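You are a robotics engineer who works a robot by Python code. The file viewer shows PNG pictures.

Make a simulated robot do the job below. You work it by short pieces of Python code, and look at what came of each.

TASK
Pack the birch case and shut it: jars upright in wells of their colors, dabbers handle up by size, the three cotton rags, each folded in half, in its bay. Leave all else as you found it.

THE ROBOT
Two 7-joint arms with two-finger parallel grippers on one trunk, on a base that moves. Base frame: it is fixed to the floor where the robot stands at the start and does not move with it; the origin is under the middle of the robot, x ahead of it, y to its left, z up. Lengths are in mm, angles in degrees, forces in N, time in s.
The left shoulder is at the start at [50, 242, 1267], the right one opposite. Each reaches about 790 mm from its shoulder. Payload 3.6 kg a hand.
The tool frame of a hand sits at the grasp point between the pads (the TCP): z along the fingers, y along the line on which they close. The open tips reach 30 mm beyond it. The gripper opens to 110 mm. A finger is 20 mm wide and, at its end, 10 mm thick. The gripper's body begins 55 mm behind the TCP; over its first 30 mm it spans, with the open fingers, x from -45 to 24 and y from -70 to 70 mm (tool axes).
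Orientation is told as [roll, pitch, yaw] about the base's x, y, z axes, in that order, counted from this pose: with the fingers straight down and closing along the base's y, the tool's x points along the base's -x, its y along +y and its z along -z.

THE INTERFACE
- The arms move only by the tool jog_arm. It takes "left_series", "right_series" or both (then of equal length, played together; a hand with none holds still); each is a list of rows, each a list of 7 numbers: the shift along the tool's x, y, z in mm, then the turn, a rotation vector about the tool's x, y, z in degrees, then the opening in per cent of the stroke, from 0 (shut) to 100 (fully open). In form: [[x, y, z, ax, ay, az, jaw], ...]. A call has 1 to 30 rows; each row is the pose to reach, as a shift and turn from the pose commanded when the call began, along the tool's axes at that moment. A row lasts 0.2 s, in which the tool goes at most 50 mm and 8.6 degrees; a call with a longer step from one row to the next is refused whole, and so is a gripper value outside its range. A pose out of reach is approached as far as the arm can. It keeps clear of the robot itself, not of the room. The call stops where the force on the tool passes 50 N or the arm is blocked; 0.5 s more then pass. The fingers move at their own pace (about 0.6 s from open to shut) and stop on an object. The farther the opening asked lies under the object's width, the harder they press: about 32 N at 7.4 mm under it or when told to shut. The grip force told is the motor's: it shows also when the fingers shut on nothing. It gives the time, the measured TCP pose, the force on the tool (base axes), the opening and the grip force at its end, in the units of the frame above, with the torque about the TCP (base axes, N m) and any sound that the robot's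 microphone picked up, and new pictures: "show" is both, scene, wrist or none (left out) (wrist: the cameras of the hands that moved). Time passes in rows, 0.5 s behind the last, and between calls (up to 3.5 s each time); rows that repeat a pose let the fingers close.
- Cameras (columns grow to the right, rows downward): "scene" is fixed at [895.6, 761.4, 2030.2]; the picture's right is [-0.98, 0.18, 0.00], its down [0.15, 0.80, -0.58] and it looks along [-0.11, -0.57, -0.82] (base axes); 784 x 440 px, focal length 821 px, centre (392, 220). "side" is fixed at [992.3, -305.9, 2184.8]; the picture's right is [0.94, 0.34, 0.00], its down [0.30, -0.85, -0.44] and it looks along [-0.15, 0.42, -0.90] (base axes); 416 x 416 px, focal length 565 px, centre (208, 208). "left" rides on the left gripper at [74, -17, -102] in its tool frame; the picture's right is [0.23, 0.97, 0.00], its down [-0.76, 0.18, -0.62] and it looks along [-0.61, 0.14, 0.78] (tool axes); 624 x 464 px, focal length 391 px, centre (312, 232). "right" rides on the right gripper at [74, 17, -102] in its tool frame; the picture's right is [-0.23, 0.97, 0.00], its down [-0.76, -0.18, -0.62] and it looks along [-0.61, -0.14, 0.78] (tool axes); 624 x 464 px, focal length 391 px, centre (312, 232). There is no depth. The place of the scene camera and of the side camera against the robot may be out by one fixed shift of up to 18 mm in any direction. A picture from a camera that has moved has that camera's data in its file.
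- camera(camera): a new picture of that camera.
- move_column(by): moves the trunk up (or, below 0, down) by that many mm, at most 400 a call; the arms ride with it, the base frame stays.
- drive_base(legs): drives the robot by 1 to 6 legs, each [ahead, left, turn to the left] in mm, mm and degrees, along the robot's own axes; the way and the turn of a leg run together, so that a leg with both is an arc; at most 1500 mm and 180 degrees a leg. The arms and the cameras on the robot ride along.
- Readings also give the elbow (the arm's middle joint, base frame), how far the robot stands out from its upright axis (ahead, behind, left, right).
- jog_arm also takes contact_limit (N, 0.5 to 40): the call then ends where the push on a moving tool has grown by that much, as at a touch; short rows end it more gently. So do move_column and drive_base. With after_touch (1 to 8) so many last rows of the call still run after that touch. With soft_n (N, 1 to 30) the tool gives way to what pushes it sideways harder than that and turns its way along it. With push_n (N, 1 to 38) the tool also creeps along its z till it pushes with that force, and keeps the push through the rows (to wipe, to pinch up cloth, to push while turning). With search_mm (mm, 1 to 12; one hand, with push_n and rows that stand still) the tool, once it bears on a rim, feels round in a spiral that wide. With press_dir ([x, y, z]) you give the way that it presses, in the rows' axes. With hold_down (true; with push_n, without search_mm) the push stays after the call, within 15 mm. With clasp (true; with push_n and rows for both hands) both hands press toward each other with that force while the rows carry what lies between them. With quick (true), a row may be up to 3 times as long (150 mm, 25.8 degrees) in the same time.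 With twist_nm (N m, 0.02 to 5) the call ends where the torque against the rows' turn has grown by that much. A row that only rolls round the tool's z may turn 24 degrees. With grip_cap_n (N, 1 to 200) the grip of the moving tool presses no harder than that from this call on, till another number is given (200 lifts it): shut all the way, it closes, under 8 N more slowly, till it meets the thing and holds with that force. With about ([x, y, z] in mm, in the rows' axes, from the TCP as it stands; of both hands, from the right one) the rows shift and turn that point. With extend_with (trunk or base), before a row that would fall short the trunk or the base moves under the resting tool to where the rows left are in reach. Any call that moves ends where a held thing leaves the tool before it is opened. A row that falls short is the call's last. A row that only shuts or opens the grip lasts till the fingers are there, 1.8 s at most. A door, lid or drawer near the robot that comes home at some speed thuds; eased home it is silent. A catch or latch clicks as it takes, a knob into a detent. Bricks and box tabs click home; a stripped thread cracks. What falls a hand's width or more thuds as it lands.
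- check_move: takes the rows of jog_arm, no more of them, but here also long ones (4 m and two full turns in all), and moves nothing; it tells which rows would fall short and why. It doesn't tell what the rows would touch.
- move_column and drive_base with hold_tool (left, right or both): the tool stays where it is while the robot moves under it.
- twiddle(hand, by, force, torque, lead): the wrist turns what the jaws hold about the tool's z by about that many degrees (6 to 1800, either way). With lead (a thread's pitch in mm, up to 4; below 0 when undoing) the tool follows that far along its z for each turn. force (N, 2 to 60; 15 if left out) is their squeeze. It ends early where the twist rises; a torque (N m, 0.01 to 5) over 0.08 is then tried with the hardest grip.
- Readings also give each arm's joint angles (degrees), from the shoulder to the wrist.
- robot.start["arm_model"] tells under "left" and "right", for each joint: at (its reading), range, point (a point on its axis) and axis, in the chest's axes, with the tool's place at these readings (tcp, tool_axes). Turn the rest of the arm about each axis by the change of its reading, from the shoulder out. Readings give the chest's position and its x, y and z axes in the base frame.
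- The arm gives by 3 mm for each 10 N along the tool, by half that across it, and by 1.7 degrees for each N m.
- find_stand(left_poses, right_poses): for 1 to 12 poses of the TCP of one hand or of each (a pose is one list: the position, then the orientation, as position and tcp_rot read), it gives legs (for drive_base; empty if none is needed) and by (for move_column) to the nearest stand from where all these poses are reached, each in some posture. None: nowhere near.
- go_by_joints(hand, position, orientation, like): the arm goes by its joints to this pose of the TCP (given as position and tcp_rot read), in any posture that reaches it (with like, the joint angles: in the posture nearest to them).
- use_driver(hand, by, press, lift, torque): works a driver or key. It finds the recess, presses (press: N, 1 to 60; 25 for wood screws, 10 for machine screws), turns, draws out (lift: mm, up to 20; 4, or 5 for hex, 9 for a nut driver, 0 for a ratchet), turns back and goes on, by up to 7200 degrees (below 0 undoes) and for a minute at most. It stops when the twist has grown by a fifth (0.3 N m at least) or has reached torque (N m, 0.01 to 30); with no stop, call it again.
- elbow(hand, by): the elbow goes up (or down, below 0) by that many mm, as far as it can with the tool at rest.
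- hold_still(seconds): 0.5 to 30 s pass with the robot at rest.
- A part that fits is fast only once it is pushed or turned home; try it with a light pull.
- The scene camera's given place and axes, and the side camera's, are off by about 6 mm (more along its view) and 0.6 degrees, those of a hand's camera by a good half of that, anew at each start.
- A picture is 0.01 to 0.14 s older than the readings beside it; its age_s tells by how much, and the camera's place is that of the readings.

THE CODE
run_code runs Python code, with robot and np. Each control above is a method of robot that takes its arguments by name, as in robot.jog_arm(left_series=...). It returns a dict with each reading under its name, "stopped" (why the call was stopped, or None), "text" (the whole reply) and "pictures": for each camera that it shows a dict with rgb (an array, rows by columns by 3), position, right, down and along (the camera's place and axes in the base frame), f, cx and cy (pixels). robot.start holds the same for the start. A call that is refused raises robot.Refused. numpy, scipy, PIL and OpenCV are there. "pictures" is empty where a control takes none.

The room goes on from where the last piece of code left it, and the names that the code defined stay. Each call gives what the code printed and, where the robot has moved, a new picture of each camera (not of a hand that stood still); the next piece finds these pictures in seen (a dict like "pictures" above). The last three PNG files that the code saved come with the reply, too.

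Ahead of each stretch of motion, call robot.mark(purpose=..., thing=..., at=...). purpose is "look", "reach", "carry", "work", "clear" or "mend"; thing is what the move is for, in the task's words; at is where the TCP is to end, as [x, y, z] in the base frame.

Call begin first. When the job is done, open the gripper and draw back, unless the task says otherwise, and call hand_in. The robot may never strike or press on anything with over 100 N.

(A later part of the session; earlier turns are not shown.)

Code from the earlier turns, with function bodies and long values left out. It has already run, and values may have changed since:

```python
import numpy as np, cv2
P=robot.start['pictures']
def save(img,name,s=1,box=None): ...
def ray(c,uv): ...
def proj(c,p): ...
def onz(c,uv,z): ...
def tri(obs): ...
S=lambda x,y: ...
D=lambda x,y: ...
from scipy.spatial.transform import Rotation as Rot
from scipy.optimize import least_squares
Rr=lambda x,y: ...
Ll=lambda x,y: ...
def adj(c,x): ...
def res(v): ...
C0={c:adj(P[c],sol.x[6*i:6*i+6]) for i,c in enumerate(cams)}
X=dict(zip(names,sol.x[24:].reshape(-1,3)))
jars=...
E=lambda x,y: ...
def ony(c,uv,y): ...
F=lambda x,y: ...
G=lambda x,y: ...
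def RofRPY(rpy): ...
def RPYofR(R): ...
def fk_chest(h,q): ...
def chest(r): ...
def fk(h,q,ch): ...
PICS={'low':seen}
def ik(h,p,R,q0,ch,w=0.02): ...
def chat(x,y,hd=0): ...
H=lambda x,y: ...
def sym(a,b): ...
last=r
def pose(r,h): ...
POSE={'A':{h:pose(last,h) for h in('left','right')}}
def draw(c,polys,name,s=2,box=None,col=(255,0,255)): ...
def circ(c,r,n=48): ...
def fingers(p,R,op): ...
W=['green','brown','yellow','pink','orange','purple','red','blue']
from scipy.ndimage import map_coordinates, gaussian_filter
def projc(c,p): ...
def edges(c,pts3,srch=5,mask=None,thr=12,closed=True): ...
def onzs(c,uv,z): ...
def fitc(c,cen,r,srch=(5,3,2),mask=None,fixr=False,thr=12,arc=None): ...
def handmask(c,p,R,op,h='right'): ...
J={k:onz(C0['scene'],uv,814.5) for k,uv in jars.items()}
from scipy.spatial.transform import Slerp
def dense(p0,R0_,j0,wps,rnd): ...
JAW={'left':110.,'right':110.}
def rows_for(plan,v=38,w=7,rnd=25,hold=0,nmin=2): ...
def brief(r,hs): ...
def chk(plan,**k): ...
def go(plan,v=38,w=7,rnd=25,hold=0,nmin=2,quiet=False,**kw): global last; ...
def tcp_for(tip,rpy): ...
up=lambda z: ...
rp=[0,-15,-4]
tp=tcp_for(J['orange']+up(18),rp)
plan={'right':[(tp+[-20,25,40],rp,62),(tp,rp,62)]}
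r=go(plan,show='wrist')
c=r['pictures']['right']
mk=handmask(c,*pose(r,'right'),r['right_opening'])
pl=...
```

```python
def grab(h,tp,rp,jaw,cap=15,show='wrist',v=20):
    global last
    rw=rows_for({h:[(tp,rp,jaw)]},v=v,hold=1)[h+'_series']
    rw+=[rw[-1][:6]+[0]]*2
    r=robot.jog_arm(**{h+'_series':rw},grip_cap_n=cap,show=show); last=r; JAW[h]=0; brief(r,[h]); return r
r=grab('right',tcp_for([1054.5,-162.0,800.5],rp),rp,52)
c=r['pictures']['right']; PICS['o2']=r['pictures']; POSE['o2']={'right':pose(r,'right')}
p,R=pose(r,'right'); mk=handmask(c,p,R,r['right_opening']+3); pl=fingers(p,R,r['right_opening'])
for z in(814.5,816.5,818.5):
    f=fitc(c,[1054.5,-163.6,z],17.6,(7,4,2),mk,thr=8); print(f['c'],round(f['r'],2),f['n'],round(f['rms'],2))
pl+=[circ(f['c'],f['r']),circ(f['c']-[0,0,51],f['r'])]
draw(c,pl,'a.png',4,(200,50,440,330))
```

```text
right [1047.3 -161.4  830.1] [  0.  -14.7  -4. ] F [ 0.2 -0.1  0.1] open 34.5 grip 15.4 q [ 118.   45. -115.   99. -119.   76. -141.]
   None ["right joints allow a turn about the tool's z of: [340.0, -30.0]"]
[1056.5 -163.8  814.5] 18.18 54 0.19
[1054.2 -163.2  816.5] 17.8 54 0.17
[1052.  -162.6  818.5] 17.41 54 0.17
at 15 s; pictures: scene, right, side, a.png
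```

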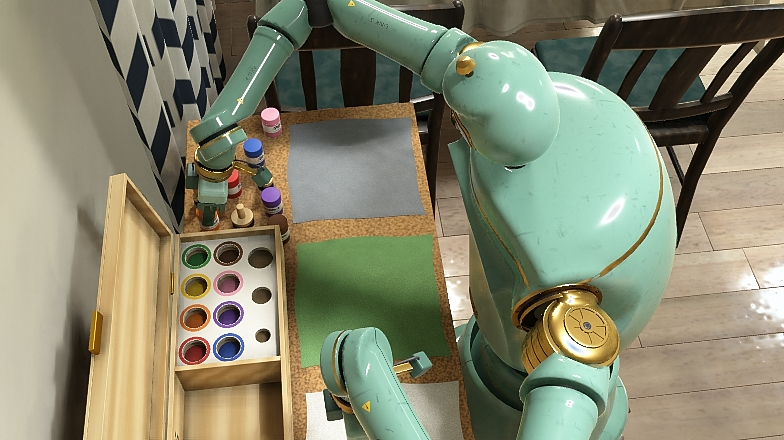

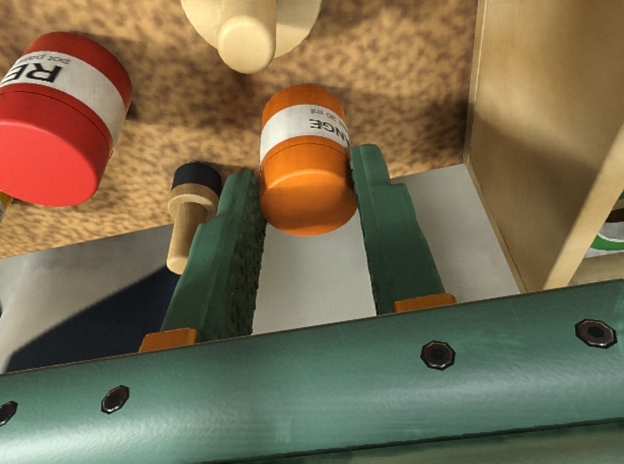

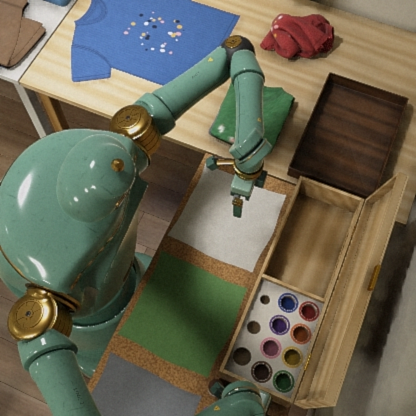

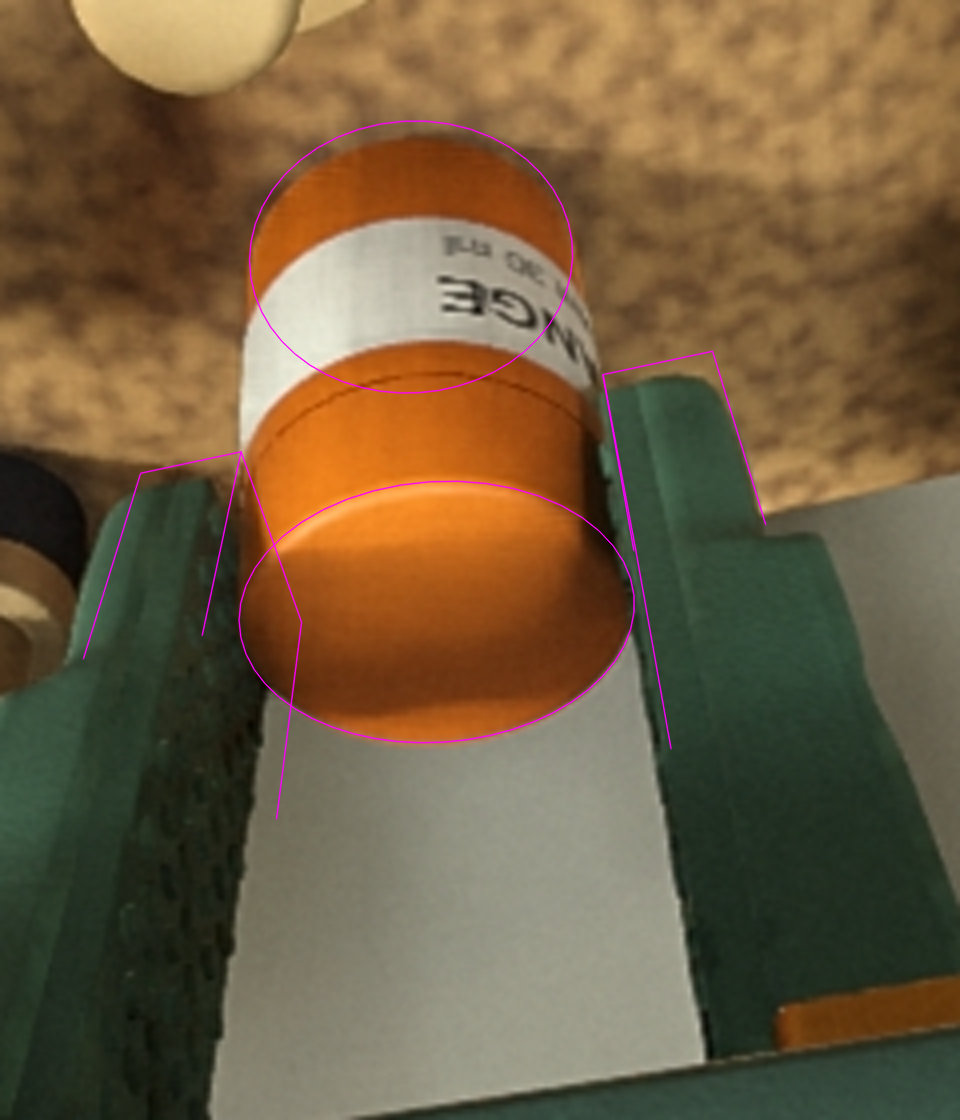

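```python
def brief(r,hs):
    for h in hs: print(' ',h,np.array(r[h+'_position']),np.array(r[h+'_tcp_rot']),'F',np.array(r[h+'_wrist_force']),'open',r[h+'_opening'],'grip',r[h+'_finger_force'],'q',np.round(r[h+'_joint angles']))
    extra=[l for l in r['text'].split('\n') if not any(l.startswith(k) for k in('left_','right_','time','trunk travel','robot x','stands out','chest ','right joints allow','left joints allow'))]
    if r['stopped'] or extra: print('  STOP' if r['stopped'] else '  ',r['stopped'],extra)
WL={'green':[1074.7,-52.1],'brown':[1020.4,-48.9],'yellow':[1078.3,8.0],'pink':[1024,11.2],'orange':[1081.9,68.2],'purple':[1027.6,71.4],'red':[1085.5,128.4],'blue':[1031.2,131.5]}
WL={k:np.array(v+[834.2]) for k,v in WL.items()}
p=pose(last,'right')[0]
hov=np.array([1076.1,69.8,907.6])
robot.mark(purpose='carry',thing='orange jar',at=list(hov-up(28)))
r=go({'right':[(p+up(112),rp,0),(hov+up(32),rp,0),(hov,rp,0)]},rnd=28,show='wrist')
c=r['pictures']['right']; PICS['o3']=r['pictures']; POSE['o3']={'right':pose(r,'right')}
p,R=pose(r,'right'); mk=handmask(c,p,R,r['right_opening']+3); pl=[]
for z in(817.7,):
    f=fitc(c,p+[5.7,-1.5,z-830.1],17.6,(4,2),mk,thr=8); print(f['c'],f['c']-p,round(f['r'],2),f['n'],round(f['rms'],2))
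pl+=[circ(f['c'],f['r']),circ(f['c']-[0,0,51],f['r'])]
for k in W:
    f=fitc(c,WL[k],25.4,(4,2),mk)
    if f: print(k,f['c'],round(f['r'],2),f['n'],round(f['rms'],2)); pl.append(circ(f['c'],f['r']))
draw(c,pl,'a.png',2.5,(60,0,560,300))
```

```text
right [1075.2   70.2  907.6] [ -0.1 -15.3  -4. ] F [ 0.1 -0.1 -0.4] open 34.3 grip 15.9 q [ 121.    8. -108.   75. -112.   88. -135.]
[1081.8   68.6  895.2] [  6.6  -1.6 -12.4] 17.07 50 0.2
green [1071.7  -52.9  834.2] 25.31 64 0.08
yellow [1075.2    7.2  834.2] 25.31 68 0.06
pink [1019.5   16.2  834.2] 31.21 15 0.27
orange [1079.2   67.3  834.2] 25.54 41 0.2
red [1082.4  127.5  834.2] 25.4 66 0.05
at 18 s; pictures: scene, right, side, a.png
```

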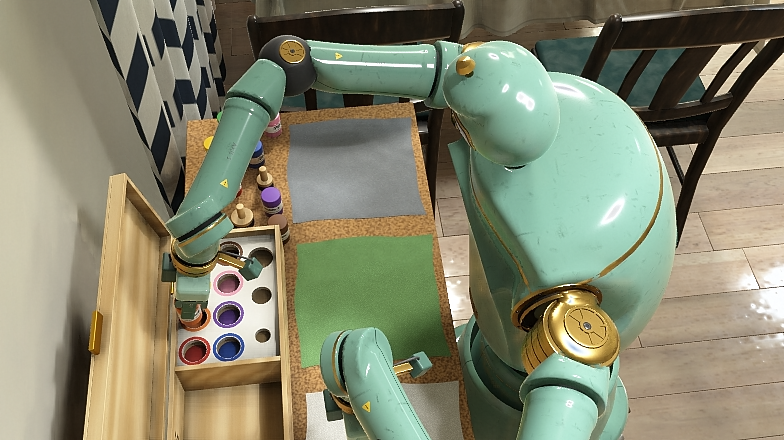

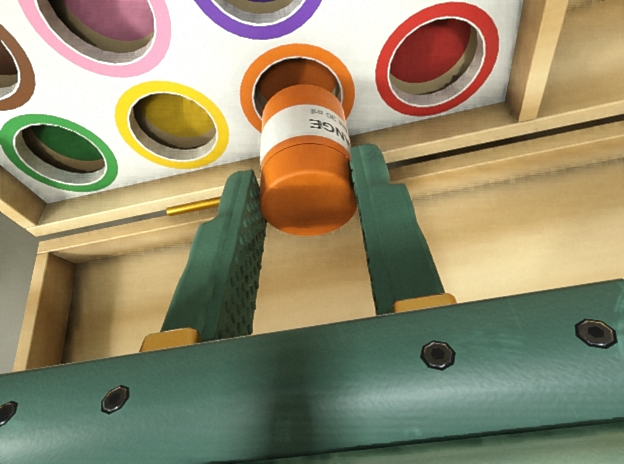

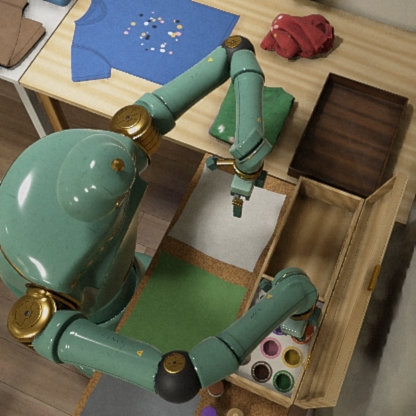

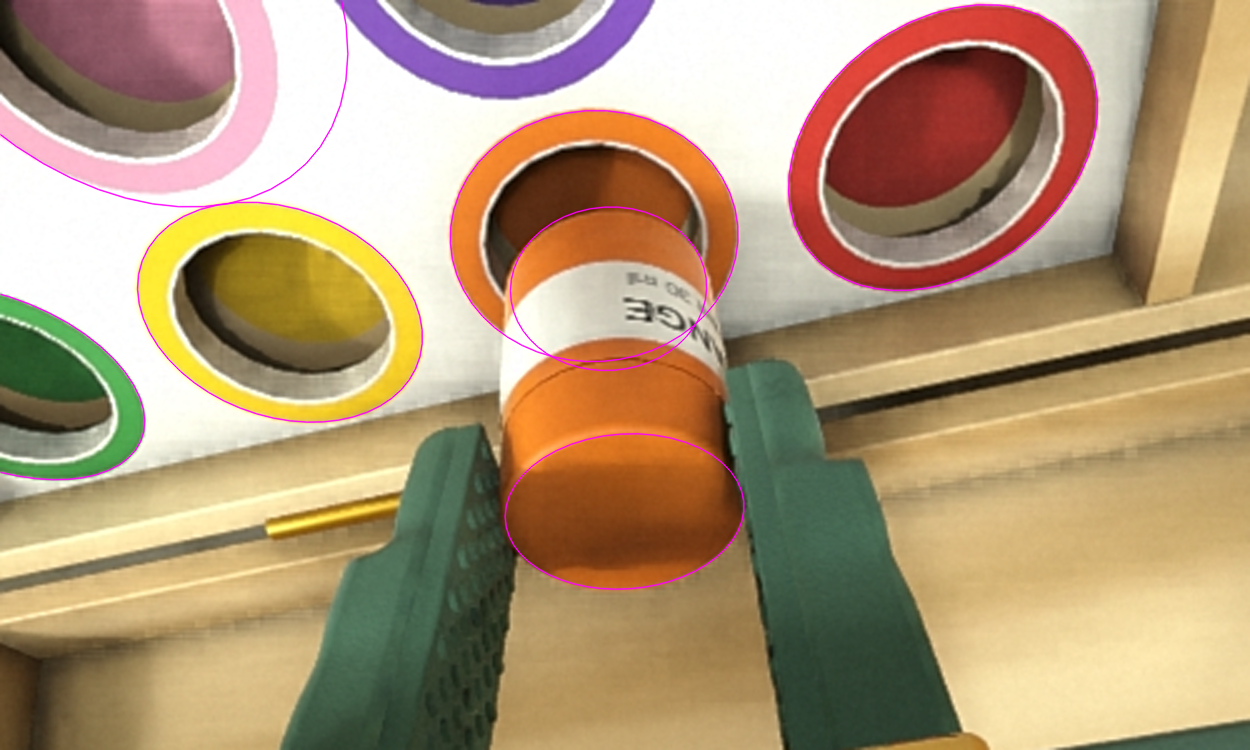

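```python
p2,R2=POSE['o2']['right']
held=dict(bot=R2.T@(np.array([1053.0,-162.9,765.7])-p2),ax=R2.T@up(1),R=R2)
def lower(wxy,zend,lim=4,zin=838):
    p,R=pose(last,'right'); Rg=R.copy()
    a=R@held['ax']; Rg=Rot.from_rotvec(np.cross(a,up(1))).as_matrix()@R
    b=Rg@held['bot']
    t1=np.array([wxy[0],wxy[1],zin])-b; t2=np.array([wxy[0],wxy[1],zend])-b
    print('shift',t1-p)
    r=go({'right':[(t1,Rg,0),(t2,Rg,0)]},v=5,rnd=1,contact_limit=lim,show='wrist')
    p,R=pose(r,'right'); print('bottom at',p+R@held['bot']); return r
r=lower([1078.4,67.4],808)
```

```text
shift [-2.5 -1.3 -5.2]
  right [1072.7   68.9  881.6] [ -0.1 -14.7  -4.1] F [-0.9 -0.2  0.1] open 34.3 grip 15.4 q [ 118.    8. -108.   76. -113.   86. -133.]
  STOP stopped in row 9 (right hand): the force on the tool changed by as much as was asked; the commanded pose now lies on the row's line, as far along as the tool got ["stopped in row 9 (right hand): the force on the tool changed by as much as was asked; the commanded pose now lies on the row's line, as far along as the tool got"]
bottom at [1078.4   67.3  817.2]
at 20 s; pictures: scene, right, side
```

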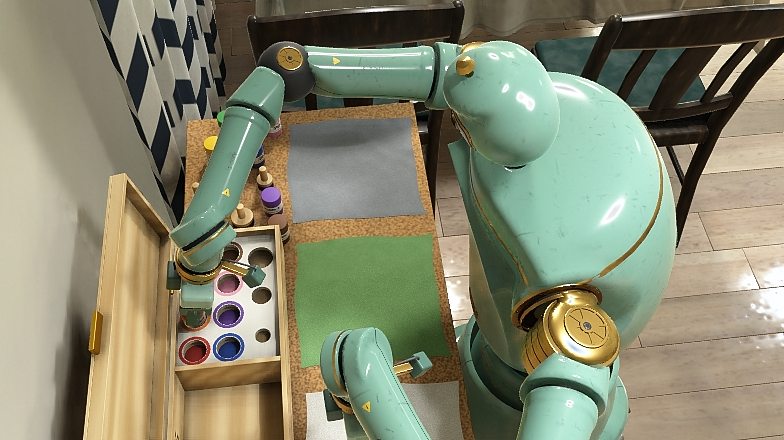

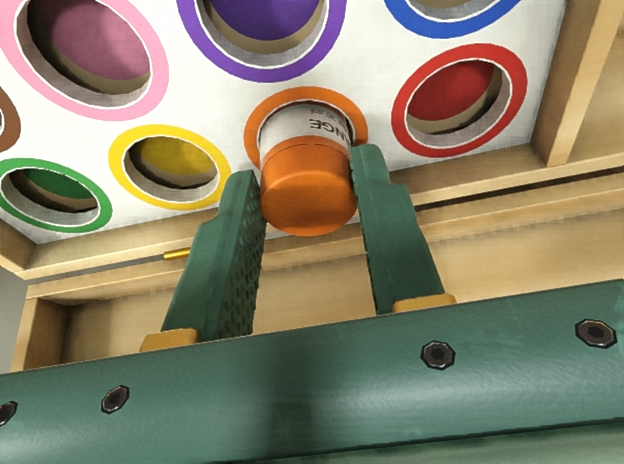

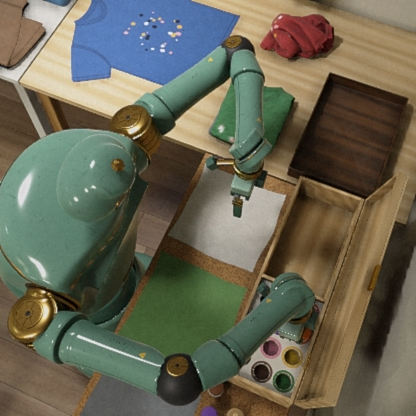

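```python
c=last['pictures']['right']; PICS['o4']=last['pictures']; POSE['o4']={'right':pose(last,'right')}
p,R=pose(last,'right'); mk=handmask(c,p,R,37)
def wellfit(c,mk,skip=(),z=834.7,guess=(-3.3,-0.8)):
    out={}
    for k in W:
        if k in skip: continue
        f=fitc(c,[WL[k][0]+guess[0],WL[k][1]+guess[1],z],25.3,(5,2.5,1.5),mk,fixr=True)
        if f and f['n']>=22 and f['rms']<0.3: out[k]=(f['c'][:2]-WL[k][:2],f['n'])
    return out
print(wellfit(c,mk))
print(wellfit(PICS['o3']['right'],mk))
# floor disc of the red well
for key in('o3','o4'):
    cc=PICS[key]['right']
    for z in(812,815,817,820):
        f=fitc(cc,[1082,127.5,z],18,(6,3,2),mk,arc=lambda a:a<75 or a>330)
        print(key,z,f and (f['c'],round(f['r'],1),f['n']))
def jaredges(c,p,R,top,op):
    mk=handmask(c,p,R,op+3)
    ang=np.degrees(np.arctan2(*(np.array(top)-c['position'])[[1,0]]))
    da=lambda a,b:abs((a-b+180)%360-180)
    ft=fitc(c,top,17.5,(5,2.5,1.5),mk,fixr=True,thr=10,arc=lambda a:da(a,ang)<62)
    fb=fitc(c,np.array(top)-up(52),17.5,(5,2.5,1.5),None,fixr=True,thr=8,arc=lambda a:da(a,ang+180)<62)
    return ft,fb
for key,top in(('o1',[1053,-163,817.7]),('o2',[1053,-163,817.7]),('o3',[1081,68.6,895.2])):
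    ft,fb=jaredges(PICS[key]['right'],*POSE[key]['right'],top,62 if key=='o1' else 34.5)
    print(key,ft['c'],ft['n'],fb and (fb['c'],fb['n']))
draw(c,[circ([1082,127.5,817],18),circ([1078.4,67.3,834.7],17.5)],'a.png',4,(230,30,540,250))
```

```text
{'green': (array([-3.7,  0.3]), 54), 'yellow': (array([-3.6, -0. ]), 52), 'pink': (array([-3.2, -0. ]), 45), 'orange': (array([-3.6, -0.5]), 47), 'purple': (array([-3.3, -0.5]), 37), 'red': (array([-3.6, -0.8]), 63), 'blue': (array([-3.3, -0.8]), 22)}
{'green': (array([-3.3, -0.4]), 64), 'brown': (array([-3. , -0.3]), 23), 'yellow': (array([-3.4, -0.5]), 72), 'pink': (array([-3. , -0.5]), 39), 'orange': (array([-3.5, -0.8]), 59), 'purple': (array([-3.1, -0.8]), 24), 'red': (array([-3.5, -1.1]), 66)}
o3 812 None
o3 815 (array([1083.3,  127.8,  815. ]), np.float64(19.3), 20)
o3 817 (array([1082. ,  127.4,  817. ]), np.float64(19.2), 20)
o3 820 (array([1080.1,  126.8,  820. ]), np.float64(18.8), 20)
o4 812 None
o4 815 (array([1083.2,  128. ,  815. ]), np.float64(19.6), 20)
o4 817 (array([1081.7,  127.5,  817. ]), np.float64(19.3), 20)
o4 820 (array([1079.5,  126.9,  820. ]), np.float64(18.9), 20)
o1 [1053.2 -163.   817.7] 25 (array([1054.6, -163.2,  765.7]), 23)
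o2 [1053.  -162.9  817.7] 23 (array([1054.9, -163.3,  765.7]), 21)
o3 [1081.2   68.5  895.2] 23 (array([1083.3,   68. ,  843.2]), 25)
at 20 s; pictures: a.png
```

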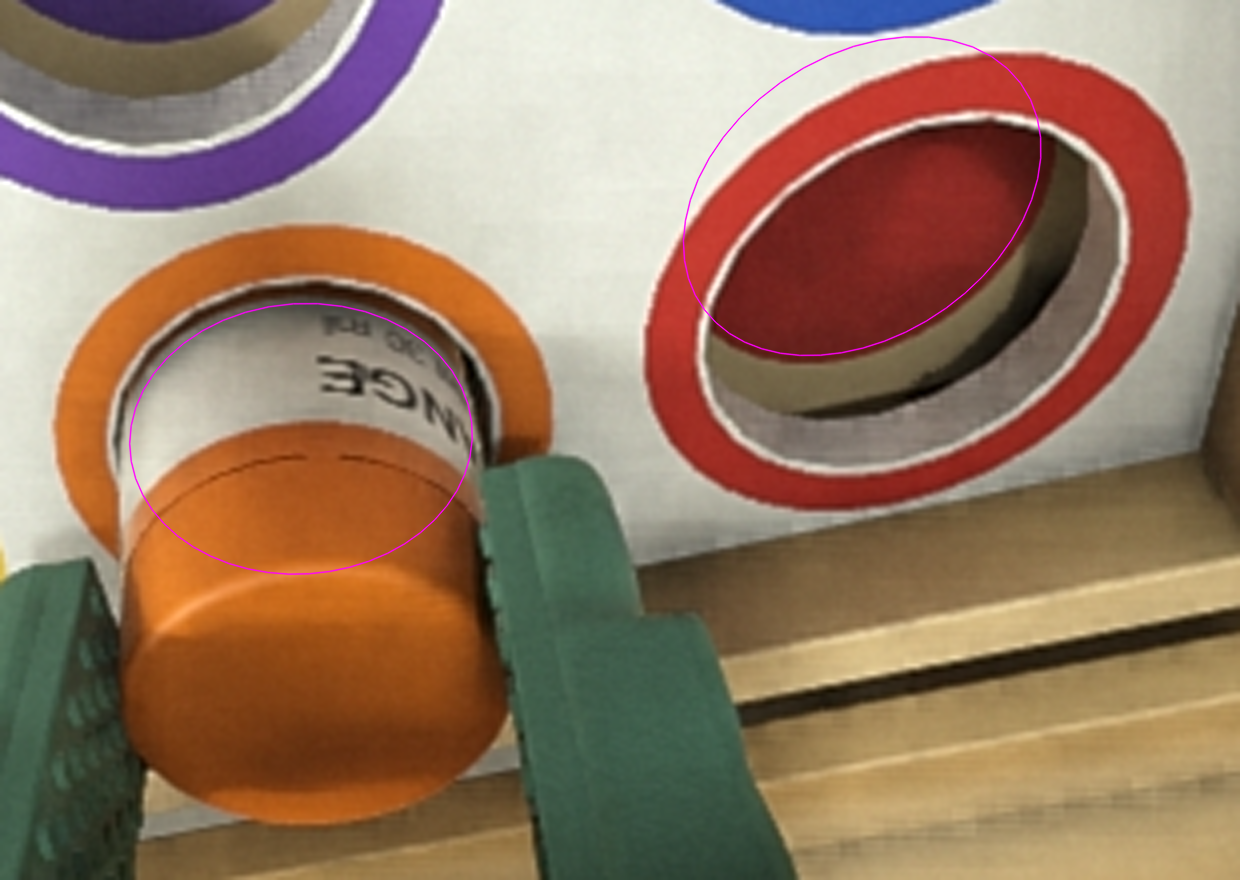

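```python
def jar_measure(r,top,wt=0.7):
    c=r['pictures']['right']; p,R=pose(r,'right'); top=np.array(top,float); z0=top[2]; ds=[]
    ft,fb=jaredges(c,p,R,top,r['right_opening'])
    if ft is None: return None
    top=ft['c'].copy(); u=(top-c['position'])*[1,1,0]; D_=np.linalg.norm(u); u/=D_; hh=c['position'][2]-top[2]
    dz=0
    if fb is not None and fb['n']>=14:
        diff=(fb['c']-ft['c'])@u; st=(D_+16)/hh; sb=(D_-15)/(hh+52)
        dz=(1.8-diff)/(st-sb)
        dzz=np.clip(dz*wt,-3,3); top=top+up(dzz)-u*st*dzz
    print('  jar',ft['c'],ft['n'],'bottom',fb and (fb['c'],fb['n']),'dz',round(dz,1),'->',top)
    return top
def release_to(name,top,rp2,jaw=56,opn=44,zc=892,hover=18):
    global last
    p,R=pose(last,'right'); tp=tcp_for(np.array(top)+up(hover),rp2)
    robot.mark(purpose='clear',thing=CUR,at=list(p+up(38)))
    r=robot.jog_arm(right_series=[[0,0,0,0,0,0,opn/1.1]]); last=r; JAW['right']=opn
    robot.mark(purpose='reach',thing=name,at=list(tcp_for(np.array(top)-up(16),rp2)))
    a=p.copy(); a[2]=zc+32; b=tp.copy(); b[2]=zc+26
    return go({'right':[(a,R,opn),(b,rp2,jaw),(tp,rp2,jaw)]},rnd=20,show='wrist')
JT={k:J[k]*[1,1,0]+[-2,-1.2,817.7] for k in J}
CUR='orange jar'; rp2=[0,-15,-12]
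r=release_to('red jar',JT['red'],rp2); top=jar_measure(r,JT['red'])
```

```text
right [ 999.6 -237.6  863.7] [  0.  -15.2 -11.8] F [0.1 0.  0. ] open 56.4 grip 0.1 q [ 127.   60. -120.  110. -121.   81. -140.]
  jar [1006.6 -237.8  817.7] 24 bottom (array([1007.9, -238.2,  765.7]), 22) dz 0.8 -> [1006.1 -237.6  818.3]
at 24 s; pictures: scene, right, side
```

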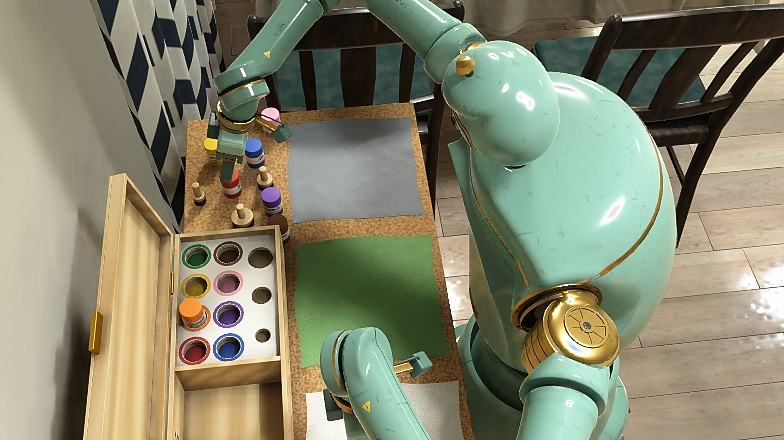

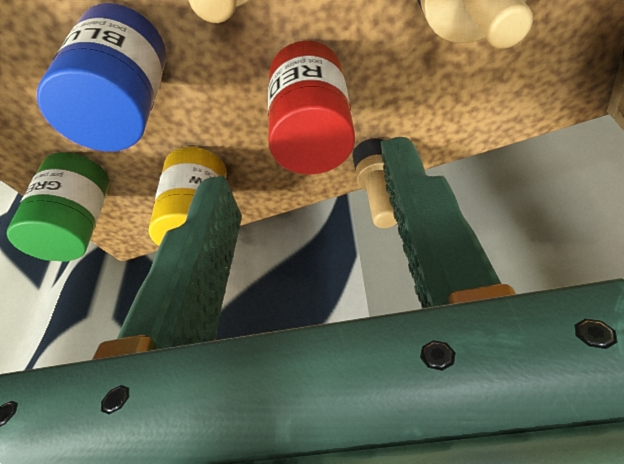

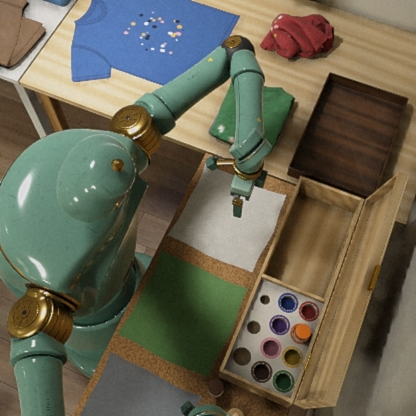

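```python
TOPT=R2.T@(np.array([1053.0,-162.9,817.7+1.2])-p2); print(TOPT)
rpw=[0,-15,-4]; done=['orange']
def pick(top,rp2,jaw=50):
    global held
    Rg=RofRPY(rp2); r=grab('right',top-Rg@TOPT,rp2,jaw)
    assert 32<r['right_opening']<37, 'grip'
    t=jar_measure(r,top); p,R=pose(r,'right')
    assert t is not None and np.linalg.norm(t-top)<4,'moved'
    held=dict(bot=R.T@(t-up(52)-p),ax=R.T@up(1),top=R.T@(t-p)); print('  held',held['top'])
def carry(k,zb=884,rpw=rpw,guess=(-3.4,-0.6)):
    p,R=pose(last,'right'); Rw=RofRPY(rpw); b=Rw@held['bot']
    hov=np.array([WL[k][0]+guess[0],WL[k][1]+guess[1],843])-b
    robot.mark(purpose='carry',thing=k+' jar',at=list(hov-up(26)))
    a=p.copy(); a[2]=min(zb,876)-b[2]; e=hov.copy(); e[2]=zb-b[2]
    r=go({'right':[(a,R,0),(e,Rw,0),(hov,Rw,0)]},rnd=20,show='wrist')
    c=r['pictures']['right']; p,R=pose(r,'right'); mk=handmask(c,p,R,37)
    wf=wellfit(c,mk,skip=done,guess=guess); print('  wells',wf)
    ft,_=jaredges(c,p,R,p+R@held['top'],34.5); print('  slip',ft and ft['c']-(p+R@held['top']))
    ws=np.array([v[1]/(1+np.linalg.norm(WL[j]-WL[k])/40)**2 for j,v in wf.items()]); ds=np.array([v[0] for v in wf.values()])
    d=ws@ds/ws.sum(); assert np.abs(ds-d).max()<2.0
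    return WL[k][:2]+d
pick(top,rp2); w=carry('red',zb=886); print(w)
r=lower(w,812)
```

```text
[-2.8 -1.1 12.3]
  right [1000.4 -234.1  829.9] [ -0.1 -14.7 -12.3] F [ 0.3  0.  -0.1] open 34.5 grip 15.8 q [ 122.   59. -120.  109. -123.   77. -137.]
  jar [1005.7 -236.7  818.3] 22 bottom (array([1007.6, -237.5,  766.3]), 22) dz -0.4 -> [1006.  -236.9  818. ]
  held [-2.8 -1.5 13. ]
  right [1074.4  129.2  908. ] [  0.2 -15.1  -4.1] F [ 0.2  0.1 -0.3] open 34.5 grip 15.3 q [ 120.   -3. -107.   64. -110.   89. -136.]
  wells {'green': (array([-3.8,  0.2]), 22), 'yellow': (array([-3.8, -0.1]), 72), 'pink': (array([-3.3, -0.1]), 27), 'purple': (array([-3.4, -0.5]), 42), 'red': (array([-3.8, -0.9]), 57), 'blue': (array([-3.5, -0.8]), 28)}
  slip [ 0.4 -0.   0. ]
[1081.8  127.6]
shift [ 1.4  0.3 -6.1]
  right [1076.1  129.4  880.5] [  0.2 -15.   -4.1] F [-0.4 -0.2 -0.3] open 34.5 grip 16.1 q [ 117.   -4. -108.   63. -111.   86. -134.]
  STOP stopped in row 9 (right hand): the force on the tool changed by as much as was asked; the commanded pose now lies on the row's line, as far along as the tool got ["stopped in row 9 (right hand): the force on the tool changed by as much as was asked; the commanded pose now lies on the row's line, as far along as the tool got"]
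bottom at [1082.4  127.8  816.6]
at 32 s; pictures: scene, right, side
```

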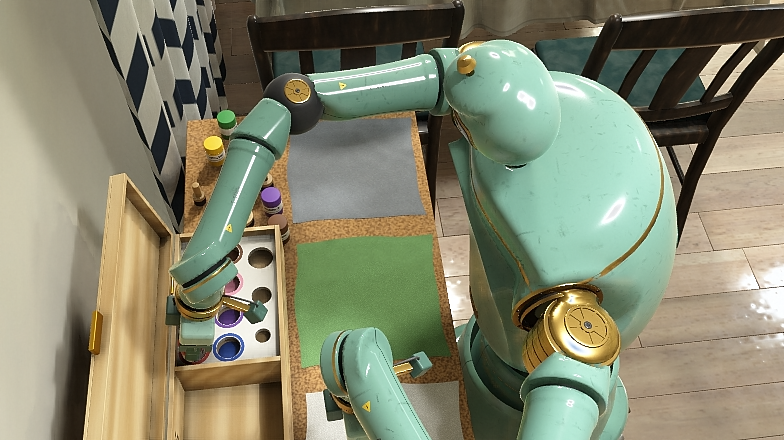

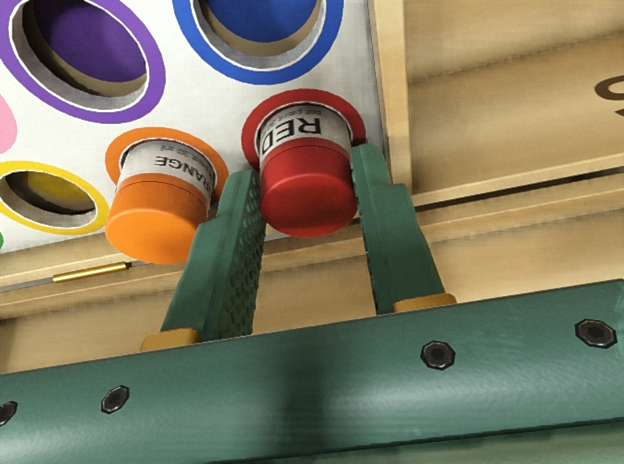

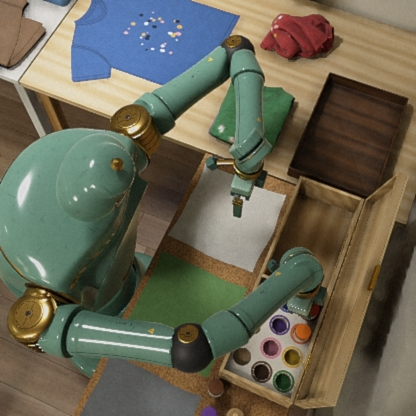

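```python
def brief(r,hs):
    for h in hs: print(' ',h,np.array(r[h+'_position']),np.array(r[h+'_tcp_rot']),'F',np.array(r[h+'_wrist_force']),'open',r[h+'_opening'],'grip',r[h+'_finger_force'],'q',np.round(r[h+'_joint angles']))
    extra=[l for l in r['text'].split('\n') if not any(l.startswith(k) for k in('left_','right_','time','trunk travel','robot x','stands out','chest ','right joints allow','left joints allow','stopped'))]
    if r['stopped'] or extra: print('  STOP' if r['stopped'] else '  ',(r['stopped'] or '')[:110],extra)
def seated():
    p,R=pose(last,'right'); return (p+R@held['bot'])[2]<820
def dojar(k,yaw,zb=868,prev=None):
    global CUR
    assert seated(); done.append(prev); CUR=prev+' jar'
    rp2=[0,-15,yaw]
    r=release_to(k+' jar',JT[k],rp2); assert not r['stopped']
    PICS[k+'1']=r['pictures']; POSE[k+'1']={'right':pose(r,'right')}
    top=jar_measure(r,JT[k]); assert top is not None and np.linalg.norm(top-JT[k])<6
    pick(top,rp2); w=carry(k,zb=zb)
    return lower(w,812)
r=dojar('yellow',-20,prev='red')
```

```text
right [1026.3 -322.   867.3] [ -0.3 -14.9 -19.5] F [ 0.3 -0.2  0.1] open 56.4 grip 0.1 q [ 128.   63. -122.   97. -117.   80. -149.]
  jar [1031.5 -323.   817.7] 23 bottom (array([1032.8, -324. ,  765.7]), 25) dz 0.6 -> [1031.2 -322.8  818.1]
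  right [1025.8 -319.2  829.6] [  0.1 -15.2 -20.1] F [-0.4 -0.1  1.4] open 34.5 grip 15.6 q [ 122.   63. -121.   97. -118.   75. -145.]
  jar [1030.3 -322.4  818.1] 23 bottom (array([1032.1, -323.6,  766.1]), 25) dz -0.5 -> [1030.7 -322.6  817.7]
  held [-2.5 -1.5 13. ]
  right [1070.6    9.4  906.8] [  0.  -14.9  -4. ] F [ 0.4  0.  -0.3] open 34.5 grip 15.9 q [ 122.   18. -110.   84. -112.   86. -136.]
  wells {'green': (array([-3.1, -0.4]), 72), 'brown': (array([-2.8, -0.4]), 40), 'yellow': (array([-3.2, -0.6]), 59), 'pink': (array([-2.7, -0.6]), 26)}
  slip [ 0.1 -0.   0. ]
shift [-1.1 -0.1 -4.9]
  right [1069.6    9.2  881. ] [ -0.1 -14.8  -4. ] F [-0.6 -0.1 -0.1] open 34.5 grip 15.9 q [ 120.   18. -110.   84. -113.   83. -133.]
  STOP stopped in row 9 (right hand): the force on the tool changed by as much as was asked; the commanded pose now l []
bottom at [1074.8    7.1  817.1]
at 45 s; pictures: scene, right, side
```

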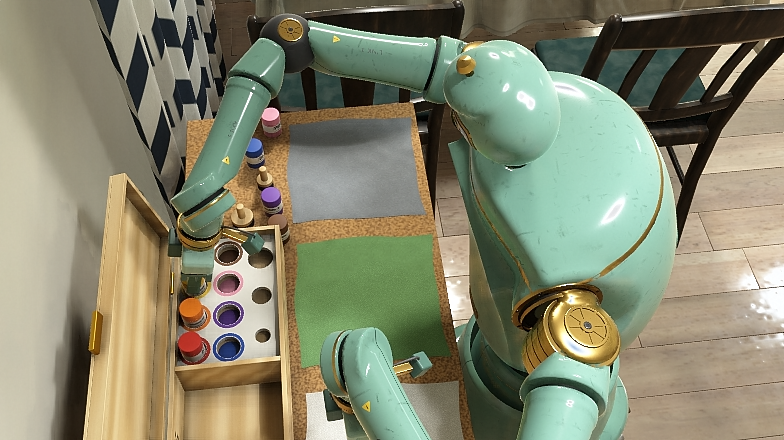

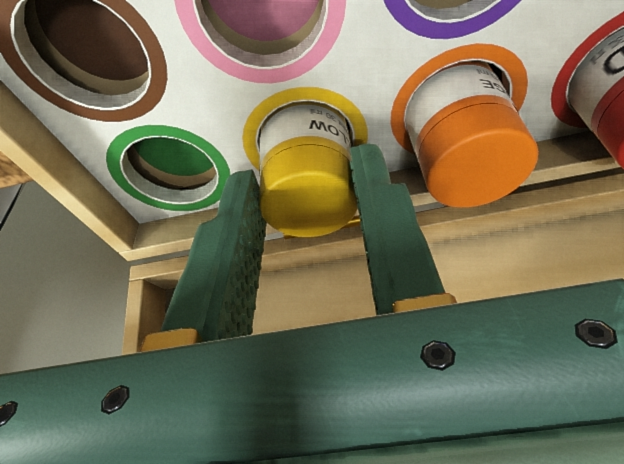

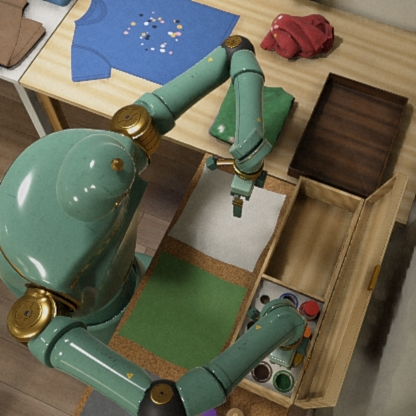

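```python
cr0=P['right']; cr1=PICS['low']['right']
print('foot',onz(cr0,(157,20),0),onz(cr1,(132,36),0))
# chair post: scene pixels along it, against its plane in the low hand picture
def plane(c,a,b):
    n=np.cross(ray(c,a)[1],ray(c,b)[1]); return n/np.linalg.norm(n),c['position']
for nm,(c_,a,b) in {'low':(cr1,(0,108),(130,36)),'start':(cr0,(0,108),(155,21))}.items():
    n,o=plane(c_,a,b)
    for uv in[(458,6),(448,50),(438,120),(432,200)]:
        oo,d=ray(C0['scene'],uv); print(nm,uv,oo+d*((o-oo)@n)/(d@n))
for y in(-400,-430,-460): print('chair1 top',ony(C0['scene'],(615,17),y))
ch=chest(last)
for k,yaw in(('green',-25),('pink',-30)):
    for dz in(12,100):
        q,e,ea=ik('right',JT[k]+up(dz),RofRPY([0,-15,yaw]),np.array([122.,63,-121,97,-118,75,-145]),ch); print(k,q.round(),e,fk('right',q,ch)[2][[3,5]])
save(np.hstack([cr0['rgb'][:300,:250],cr1['rgb'][:300,:250]]),'a.png',2)
```

```text
foot [ 535.6 -526.8    0. ] [ 533.8 -523.7    0. ]
low (458, 6) [ 505.9 -522.2  904.9]
low (448, 50) [ 513.8 -542.8  766.3]
low (438, 120) [ 522.3 -552.1  530.1]
low (432, 200) [ 527.5 -534.7  227.3]
start (458, 6) [ 509.5 -510.2  915.3]
start (448, 50) [ 517.1 -531.4  777.3]
start (438, 120) [ 525.  -542.2  541.4]
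start (432, 200) [ 529.6 -527.2  237.7]
chair1 top [ 218.1 -400.   935.2]
chair1 top [ 200.8 -430.   907. ]
chair1 top [ 183.5 -460.   878.9]
green [ 124.   71. -122.   95. -119.   76. -151.] 0.0009543115307140623 [[ 687.9 -441.3 1088.3]
 [ 957.4 -367.2 1013.2]]
green [ 136.   72. -121.   96. -119.   91. -160.] 0.003178320293407034 [[ 678.1 -442.3 1112.4]
 [ 957.4 -367.2 1101.2]]
pink [ 125.   87. -120.  116. -132.   86. -143.] 0.00483402622817972 [[ 609.5 -463.8 1064.8]
 [ 872.4 -354.3 1013.2]]
pink [ 134.   88. -112.  116. -132.  105. -155.] 0.007072156622096958 [[ 606.  -464.1 1074.1]
 [ 872.3 -354.3 1101.2]]
at 45 s; pictures: a.png
```

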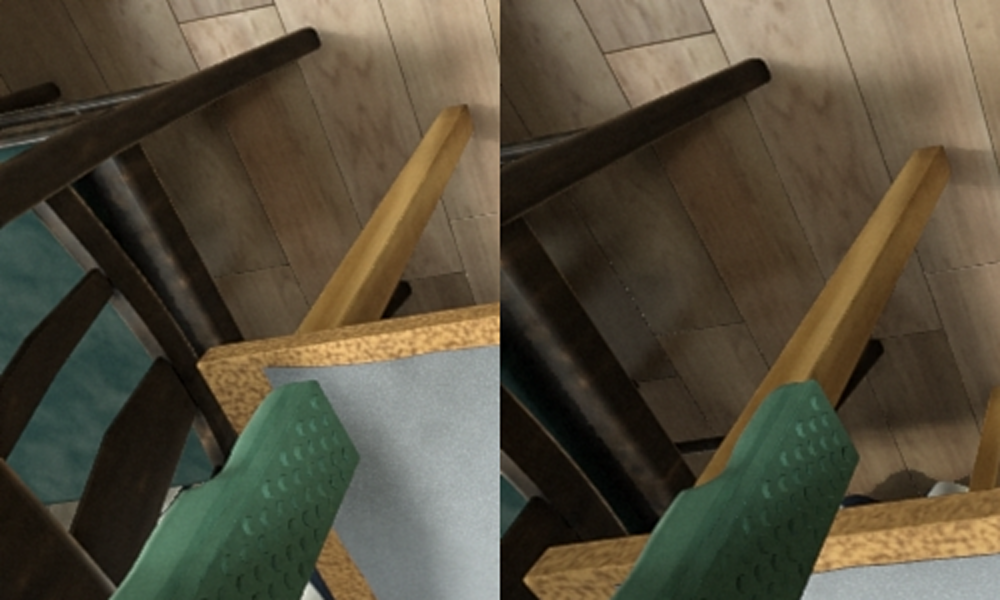

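```python
r=dojar('green',-25,prev='yellow')
```

```text
right [ 994.6 -385.5  864.2] [  0.3 -14.7 -24.9] F [0.4 0.2 0. ] open 56.4 grip 0.1 q [ 130.   73. -123.   98. -119.   83. -154.]
  jar [1002.1 -388.   817.7] 25 bottom (array([1003.4, -389. ,  765.7]), 24) dz 0.4 -> [1001.9 -387.8  817.9]
  right [ 997.  -384.1  829.2] [ -0.3 -15.2 -25.2] F [0.7 0.  1.7] open 34.5 grip 16.2 q [ 127.   72. -125.   97. -119.   76. -149.]
  jar [1001.  -388.5  817.9] 22 bottom (array([1002.6, -389.3,  765.9]), 25) dz 0.0 -> [1001.  -388.5  818. ]
  held [-2.3 -2.2 12.3]
  right [1066.2  -49.7  906. ] [  0.3 -14.8  -4.3] F [ 0.4  0.  -0.3] open 34.5 grip 16.1 q [ 123.   28. -110.   91. -113.   85. -138.]
  wells {'green': (array([-3.5, -0.6]), 54), 'brown': (array([-3.1, -0.5]), 28)}
  slip [-0.3  0.6  0. ]
shift [-0.2 -0.3 -4.8]
  right [1065.7  -50.   880.6] [ -0.3 -15.2  -4.1] F [ 0.4  0.  -0.5] open 34.5 grip 15.5 q [ 121.   27. -111.   91. -115.   83. -136.]
  STOP stopped in row 9 (right hand): the force on the tool changed by as much as was asked; the commanded pose now l []
bottom at [1071.   -52.7  817.4]
at 57 s; pictures: scene, right, side
```

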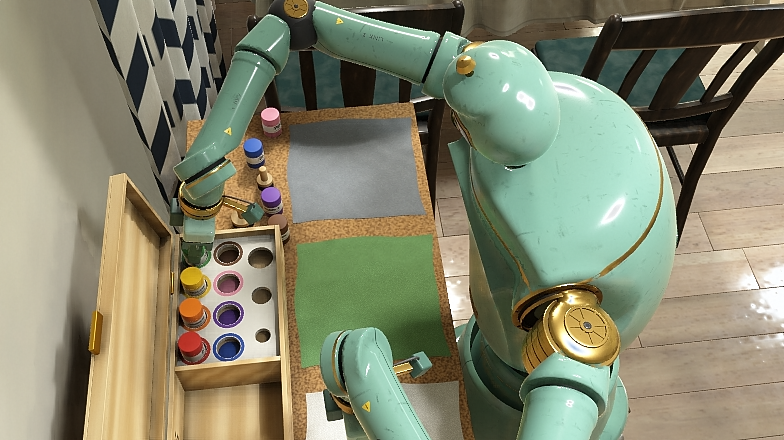

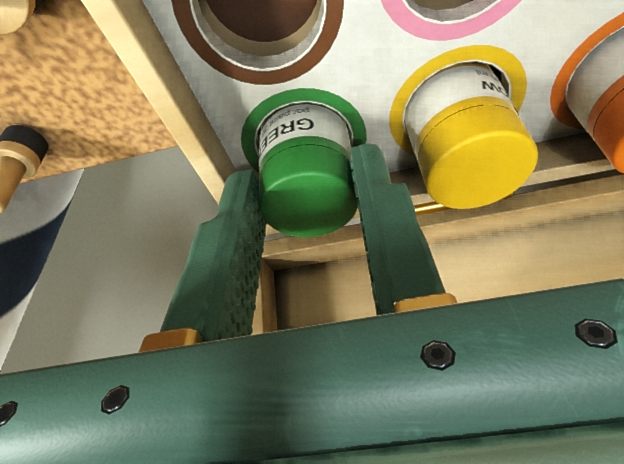

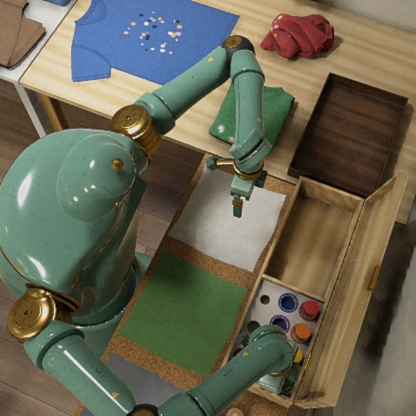

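```python
r=dojar('blue',-20,prev='green')
```

```text
right [ 949.4 -301.7  864.8] [ -0.2 -15.3 -19.6] F [ 0.4 -0.1  0.2] open 56.6 grip 0.0 q [ 132.   75. -123.  118. -127.   87. -141.]
  jar [ 955.8 -304.   817.7] 25 bottom (array([ 957. , -304.8,  765.7]), 25) dz 0.8 -> [ 955.4 -303.7  818.2]
  right [ 950.8 -300.9  829.8] [  0.1 -14.8 -20.2] F [0.6 0.  0.1] open 34.5 grip 11.9 q [ 126.   74. -124.  116. -128.   81. -137.]
  jar [ 955.9 -304.5  818.2] 23 bottom (array([ 957.3, -303.2,  766.2]), 14) dz 1.8 -> [ 954.5 -303.7  819.5]
  held [-1.6 -1.3 11.1]
  right [1023.3  132.6  905.1] [ -0.2 -15.   -3.9] F [ 0.4  0.1 -0.3] open 34.5 grip 12.6 q [ 120.    1. -105.   79. -115.   91. -126.]
  wells {'pink': (array([-2.7,  0.1]), 69), 'purple': (array([-2.7, -0.3]), 72), 'blue': (array([-2.7, -0.6]), 57)}
  slip [ 0.1 -0.   0. ]
shift [ 0.8  0.  -4.8]
  right [1024.2  132.3  898.3] [  0.3 -15.   -4. ] F [ 0.3  0.3 -0.3] open 34.5 grip 12.6 q [ 119.    1. -105.   79. -115.   90. -125.]
  STOP stopped in row 5 (right hand): the force on the tool changed by as much as was asked; the commanded pose now l []
bottom at [1028.8  130.9  836. ]
at 70 s; pictures: scene, right, side
```

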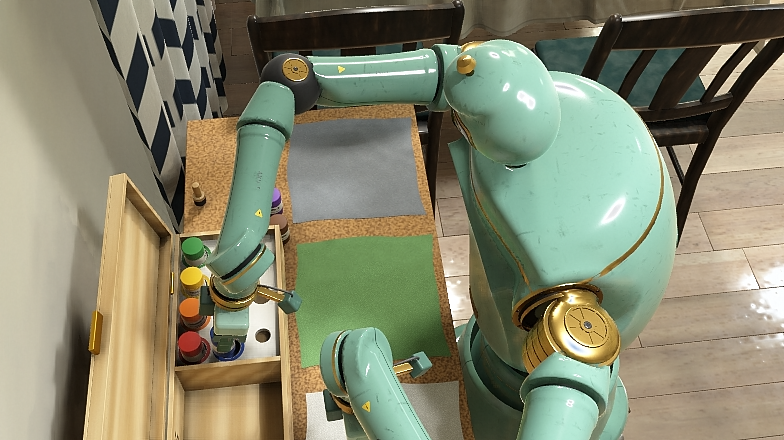

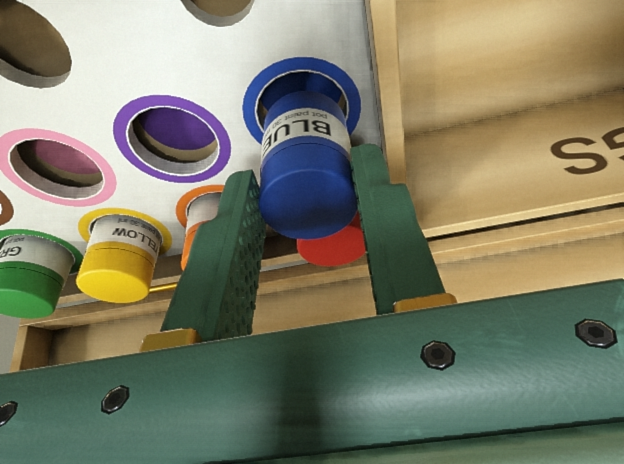

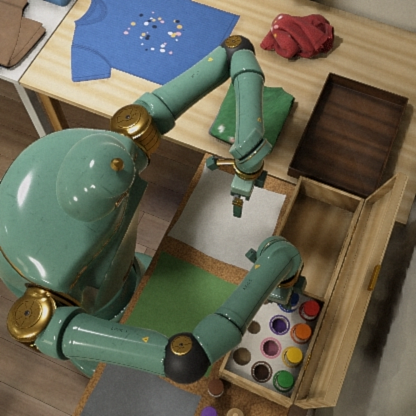

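```python
c=last['pictures']['right']; p,R=pose(last,'right')
ft,fb=jaredges(c,p,R,(p+R@held['top'])*[1,1,0]+up(834.7+52),34.5); print(ft['c'],ft['n'],fb and (fb['c'],fb['n']))
t=ft['c']; held=dict(bot=R.T@(t-p)-52*held['ax'],ax=held['ax'],top=R.T@(t-p)); print(held['top'])
wf=wellfit(c,handmask(c,p,R,37),skip=done); print(wf)
w=WL['blue'][:2]+wf['blue'][0]; print(w)
robot.mark(purpose='mend',thing='blue jar',at=list(p-up(17)))
r=lower(w,812,zin=836.2)
```

```text
[1031.2  130.1  886.7] 23 None
[-3.9 -1.8 13.1]
{'pink': (array([-3.2,  0.1]), 60), 'purple': (array([-3.3, -0.2]), 69), 'blue': (array([-3.3, -0.3]), 56)}
[1027.9  131.2]
shift [-3.3  1.1  1.5]
  right [1020.4  133.8  894.8] [  0.  -14.6  -3.9] F [ 0.1  0.1 -0.5] open 34.5 grip 12.6 q [ 119.    1. -105.   79. -115.   90. -124.]
  STOP stopped in row 5 (right hand): the force on the tool changed by as much as was asked; the commanded pose now l []
bottom at [1027.2  131.5  831.2]
at 71 s; pictures: scene, right, side
```

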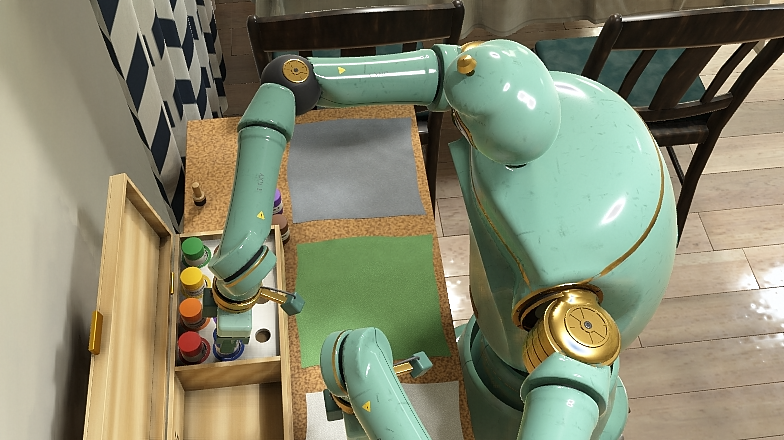

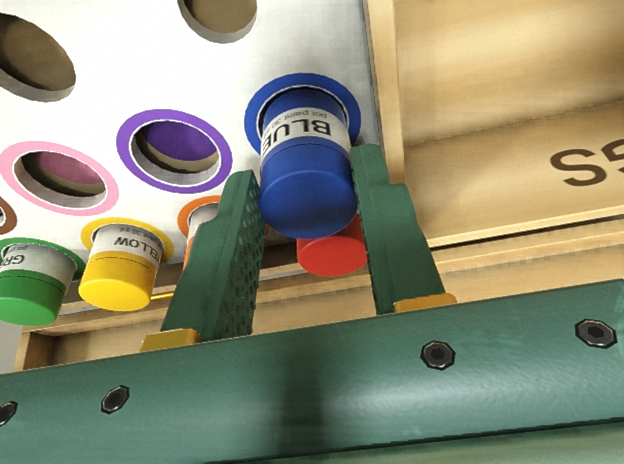

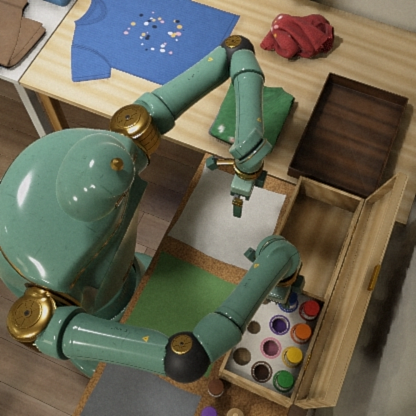

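```python
c=last['pictures']['right']; p,R=pose(last,'right')
ft,fb=jaredges(c,p,R,(p+R@held['top']),34.5); print(ft['c'],ft['n'],fb and (fb['c'],fb['n']),p+R@held['top'])
wf=wellfit(c,handmask(c,p,R,37),skip=done); print(wf, last['right_wrist_torque'])
cc=dict(c); cc['rgb']=(255*(c['rgb']/255.)**0.6).astype(np.uint8)
draw(cc,[],'a.png',6,(225,60,395,250))
```

```text
[1027.3  131.9  883.2] 23 (array([1028.3,  131.1,  831.2]), 21) [1027.4  131.5  883.2]
{'pink': (array([-3.2,  0.5]), 62), 'purple': (array([-3.1,  0. ]), 63), 'blue': (array([-3.1, -0.3]), 52)} [0.0, 0.08, 0.0]
at 71 s; pictures: a.png
```

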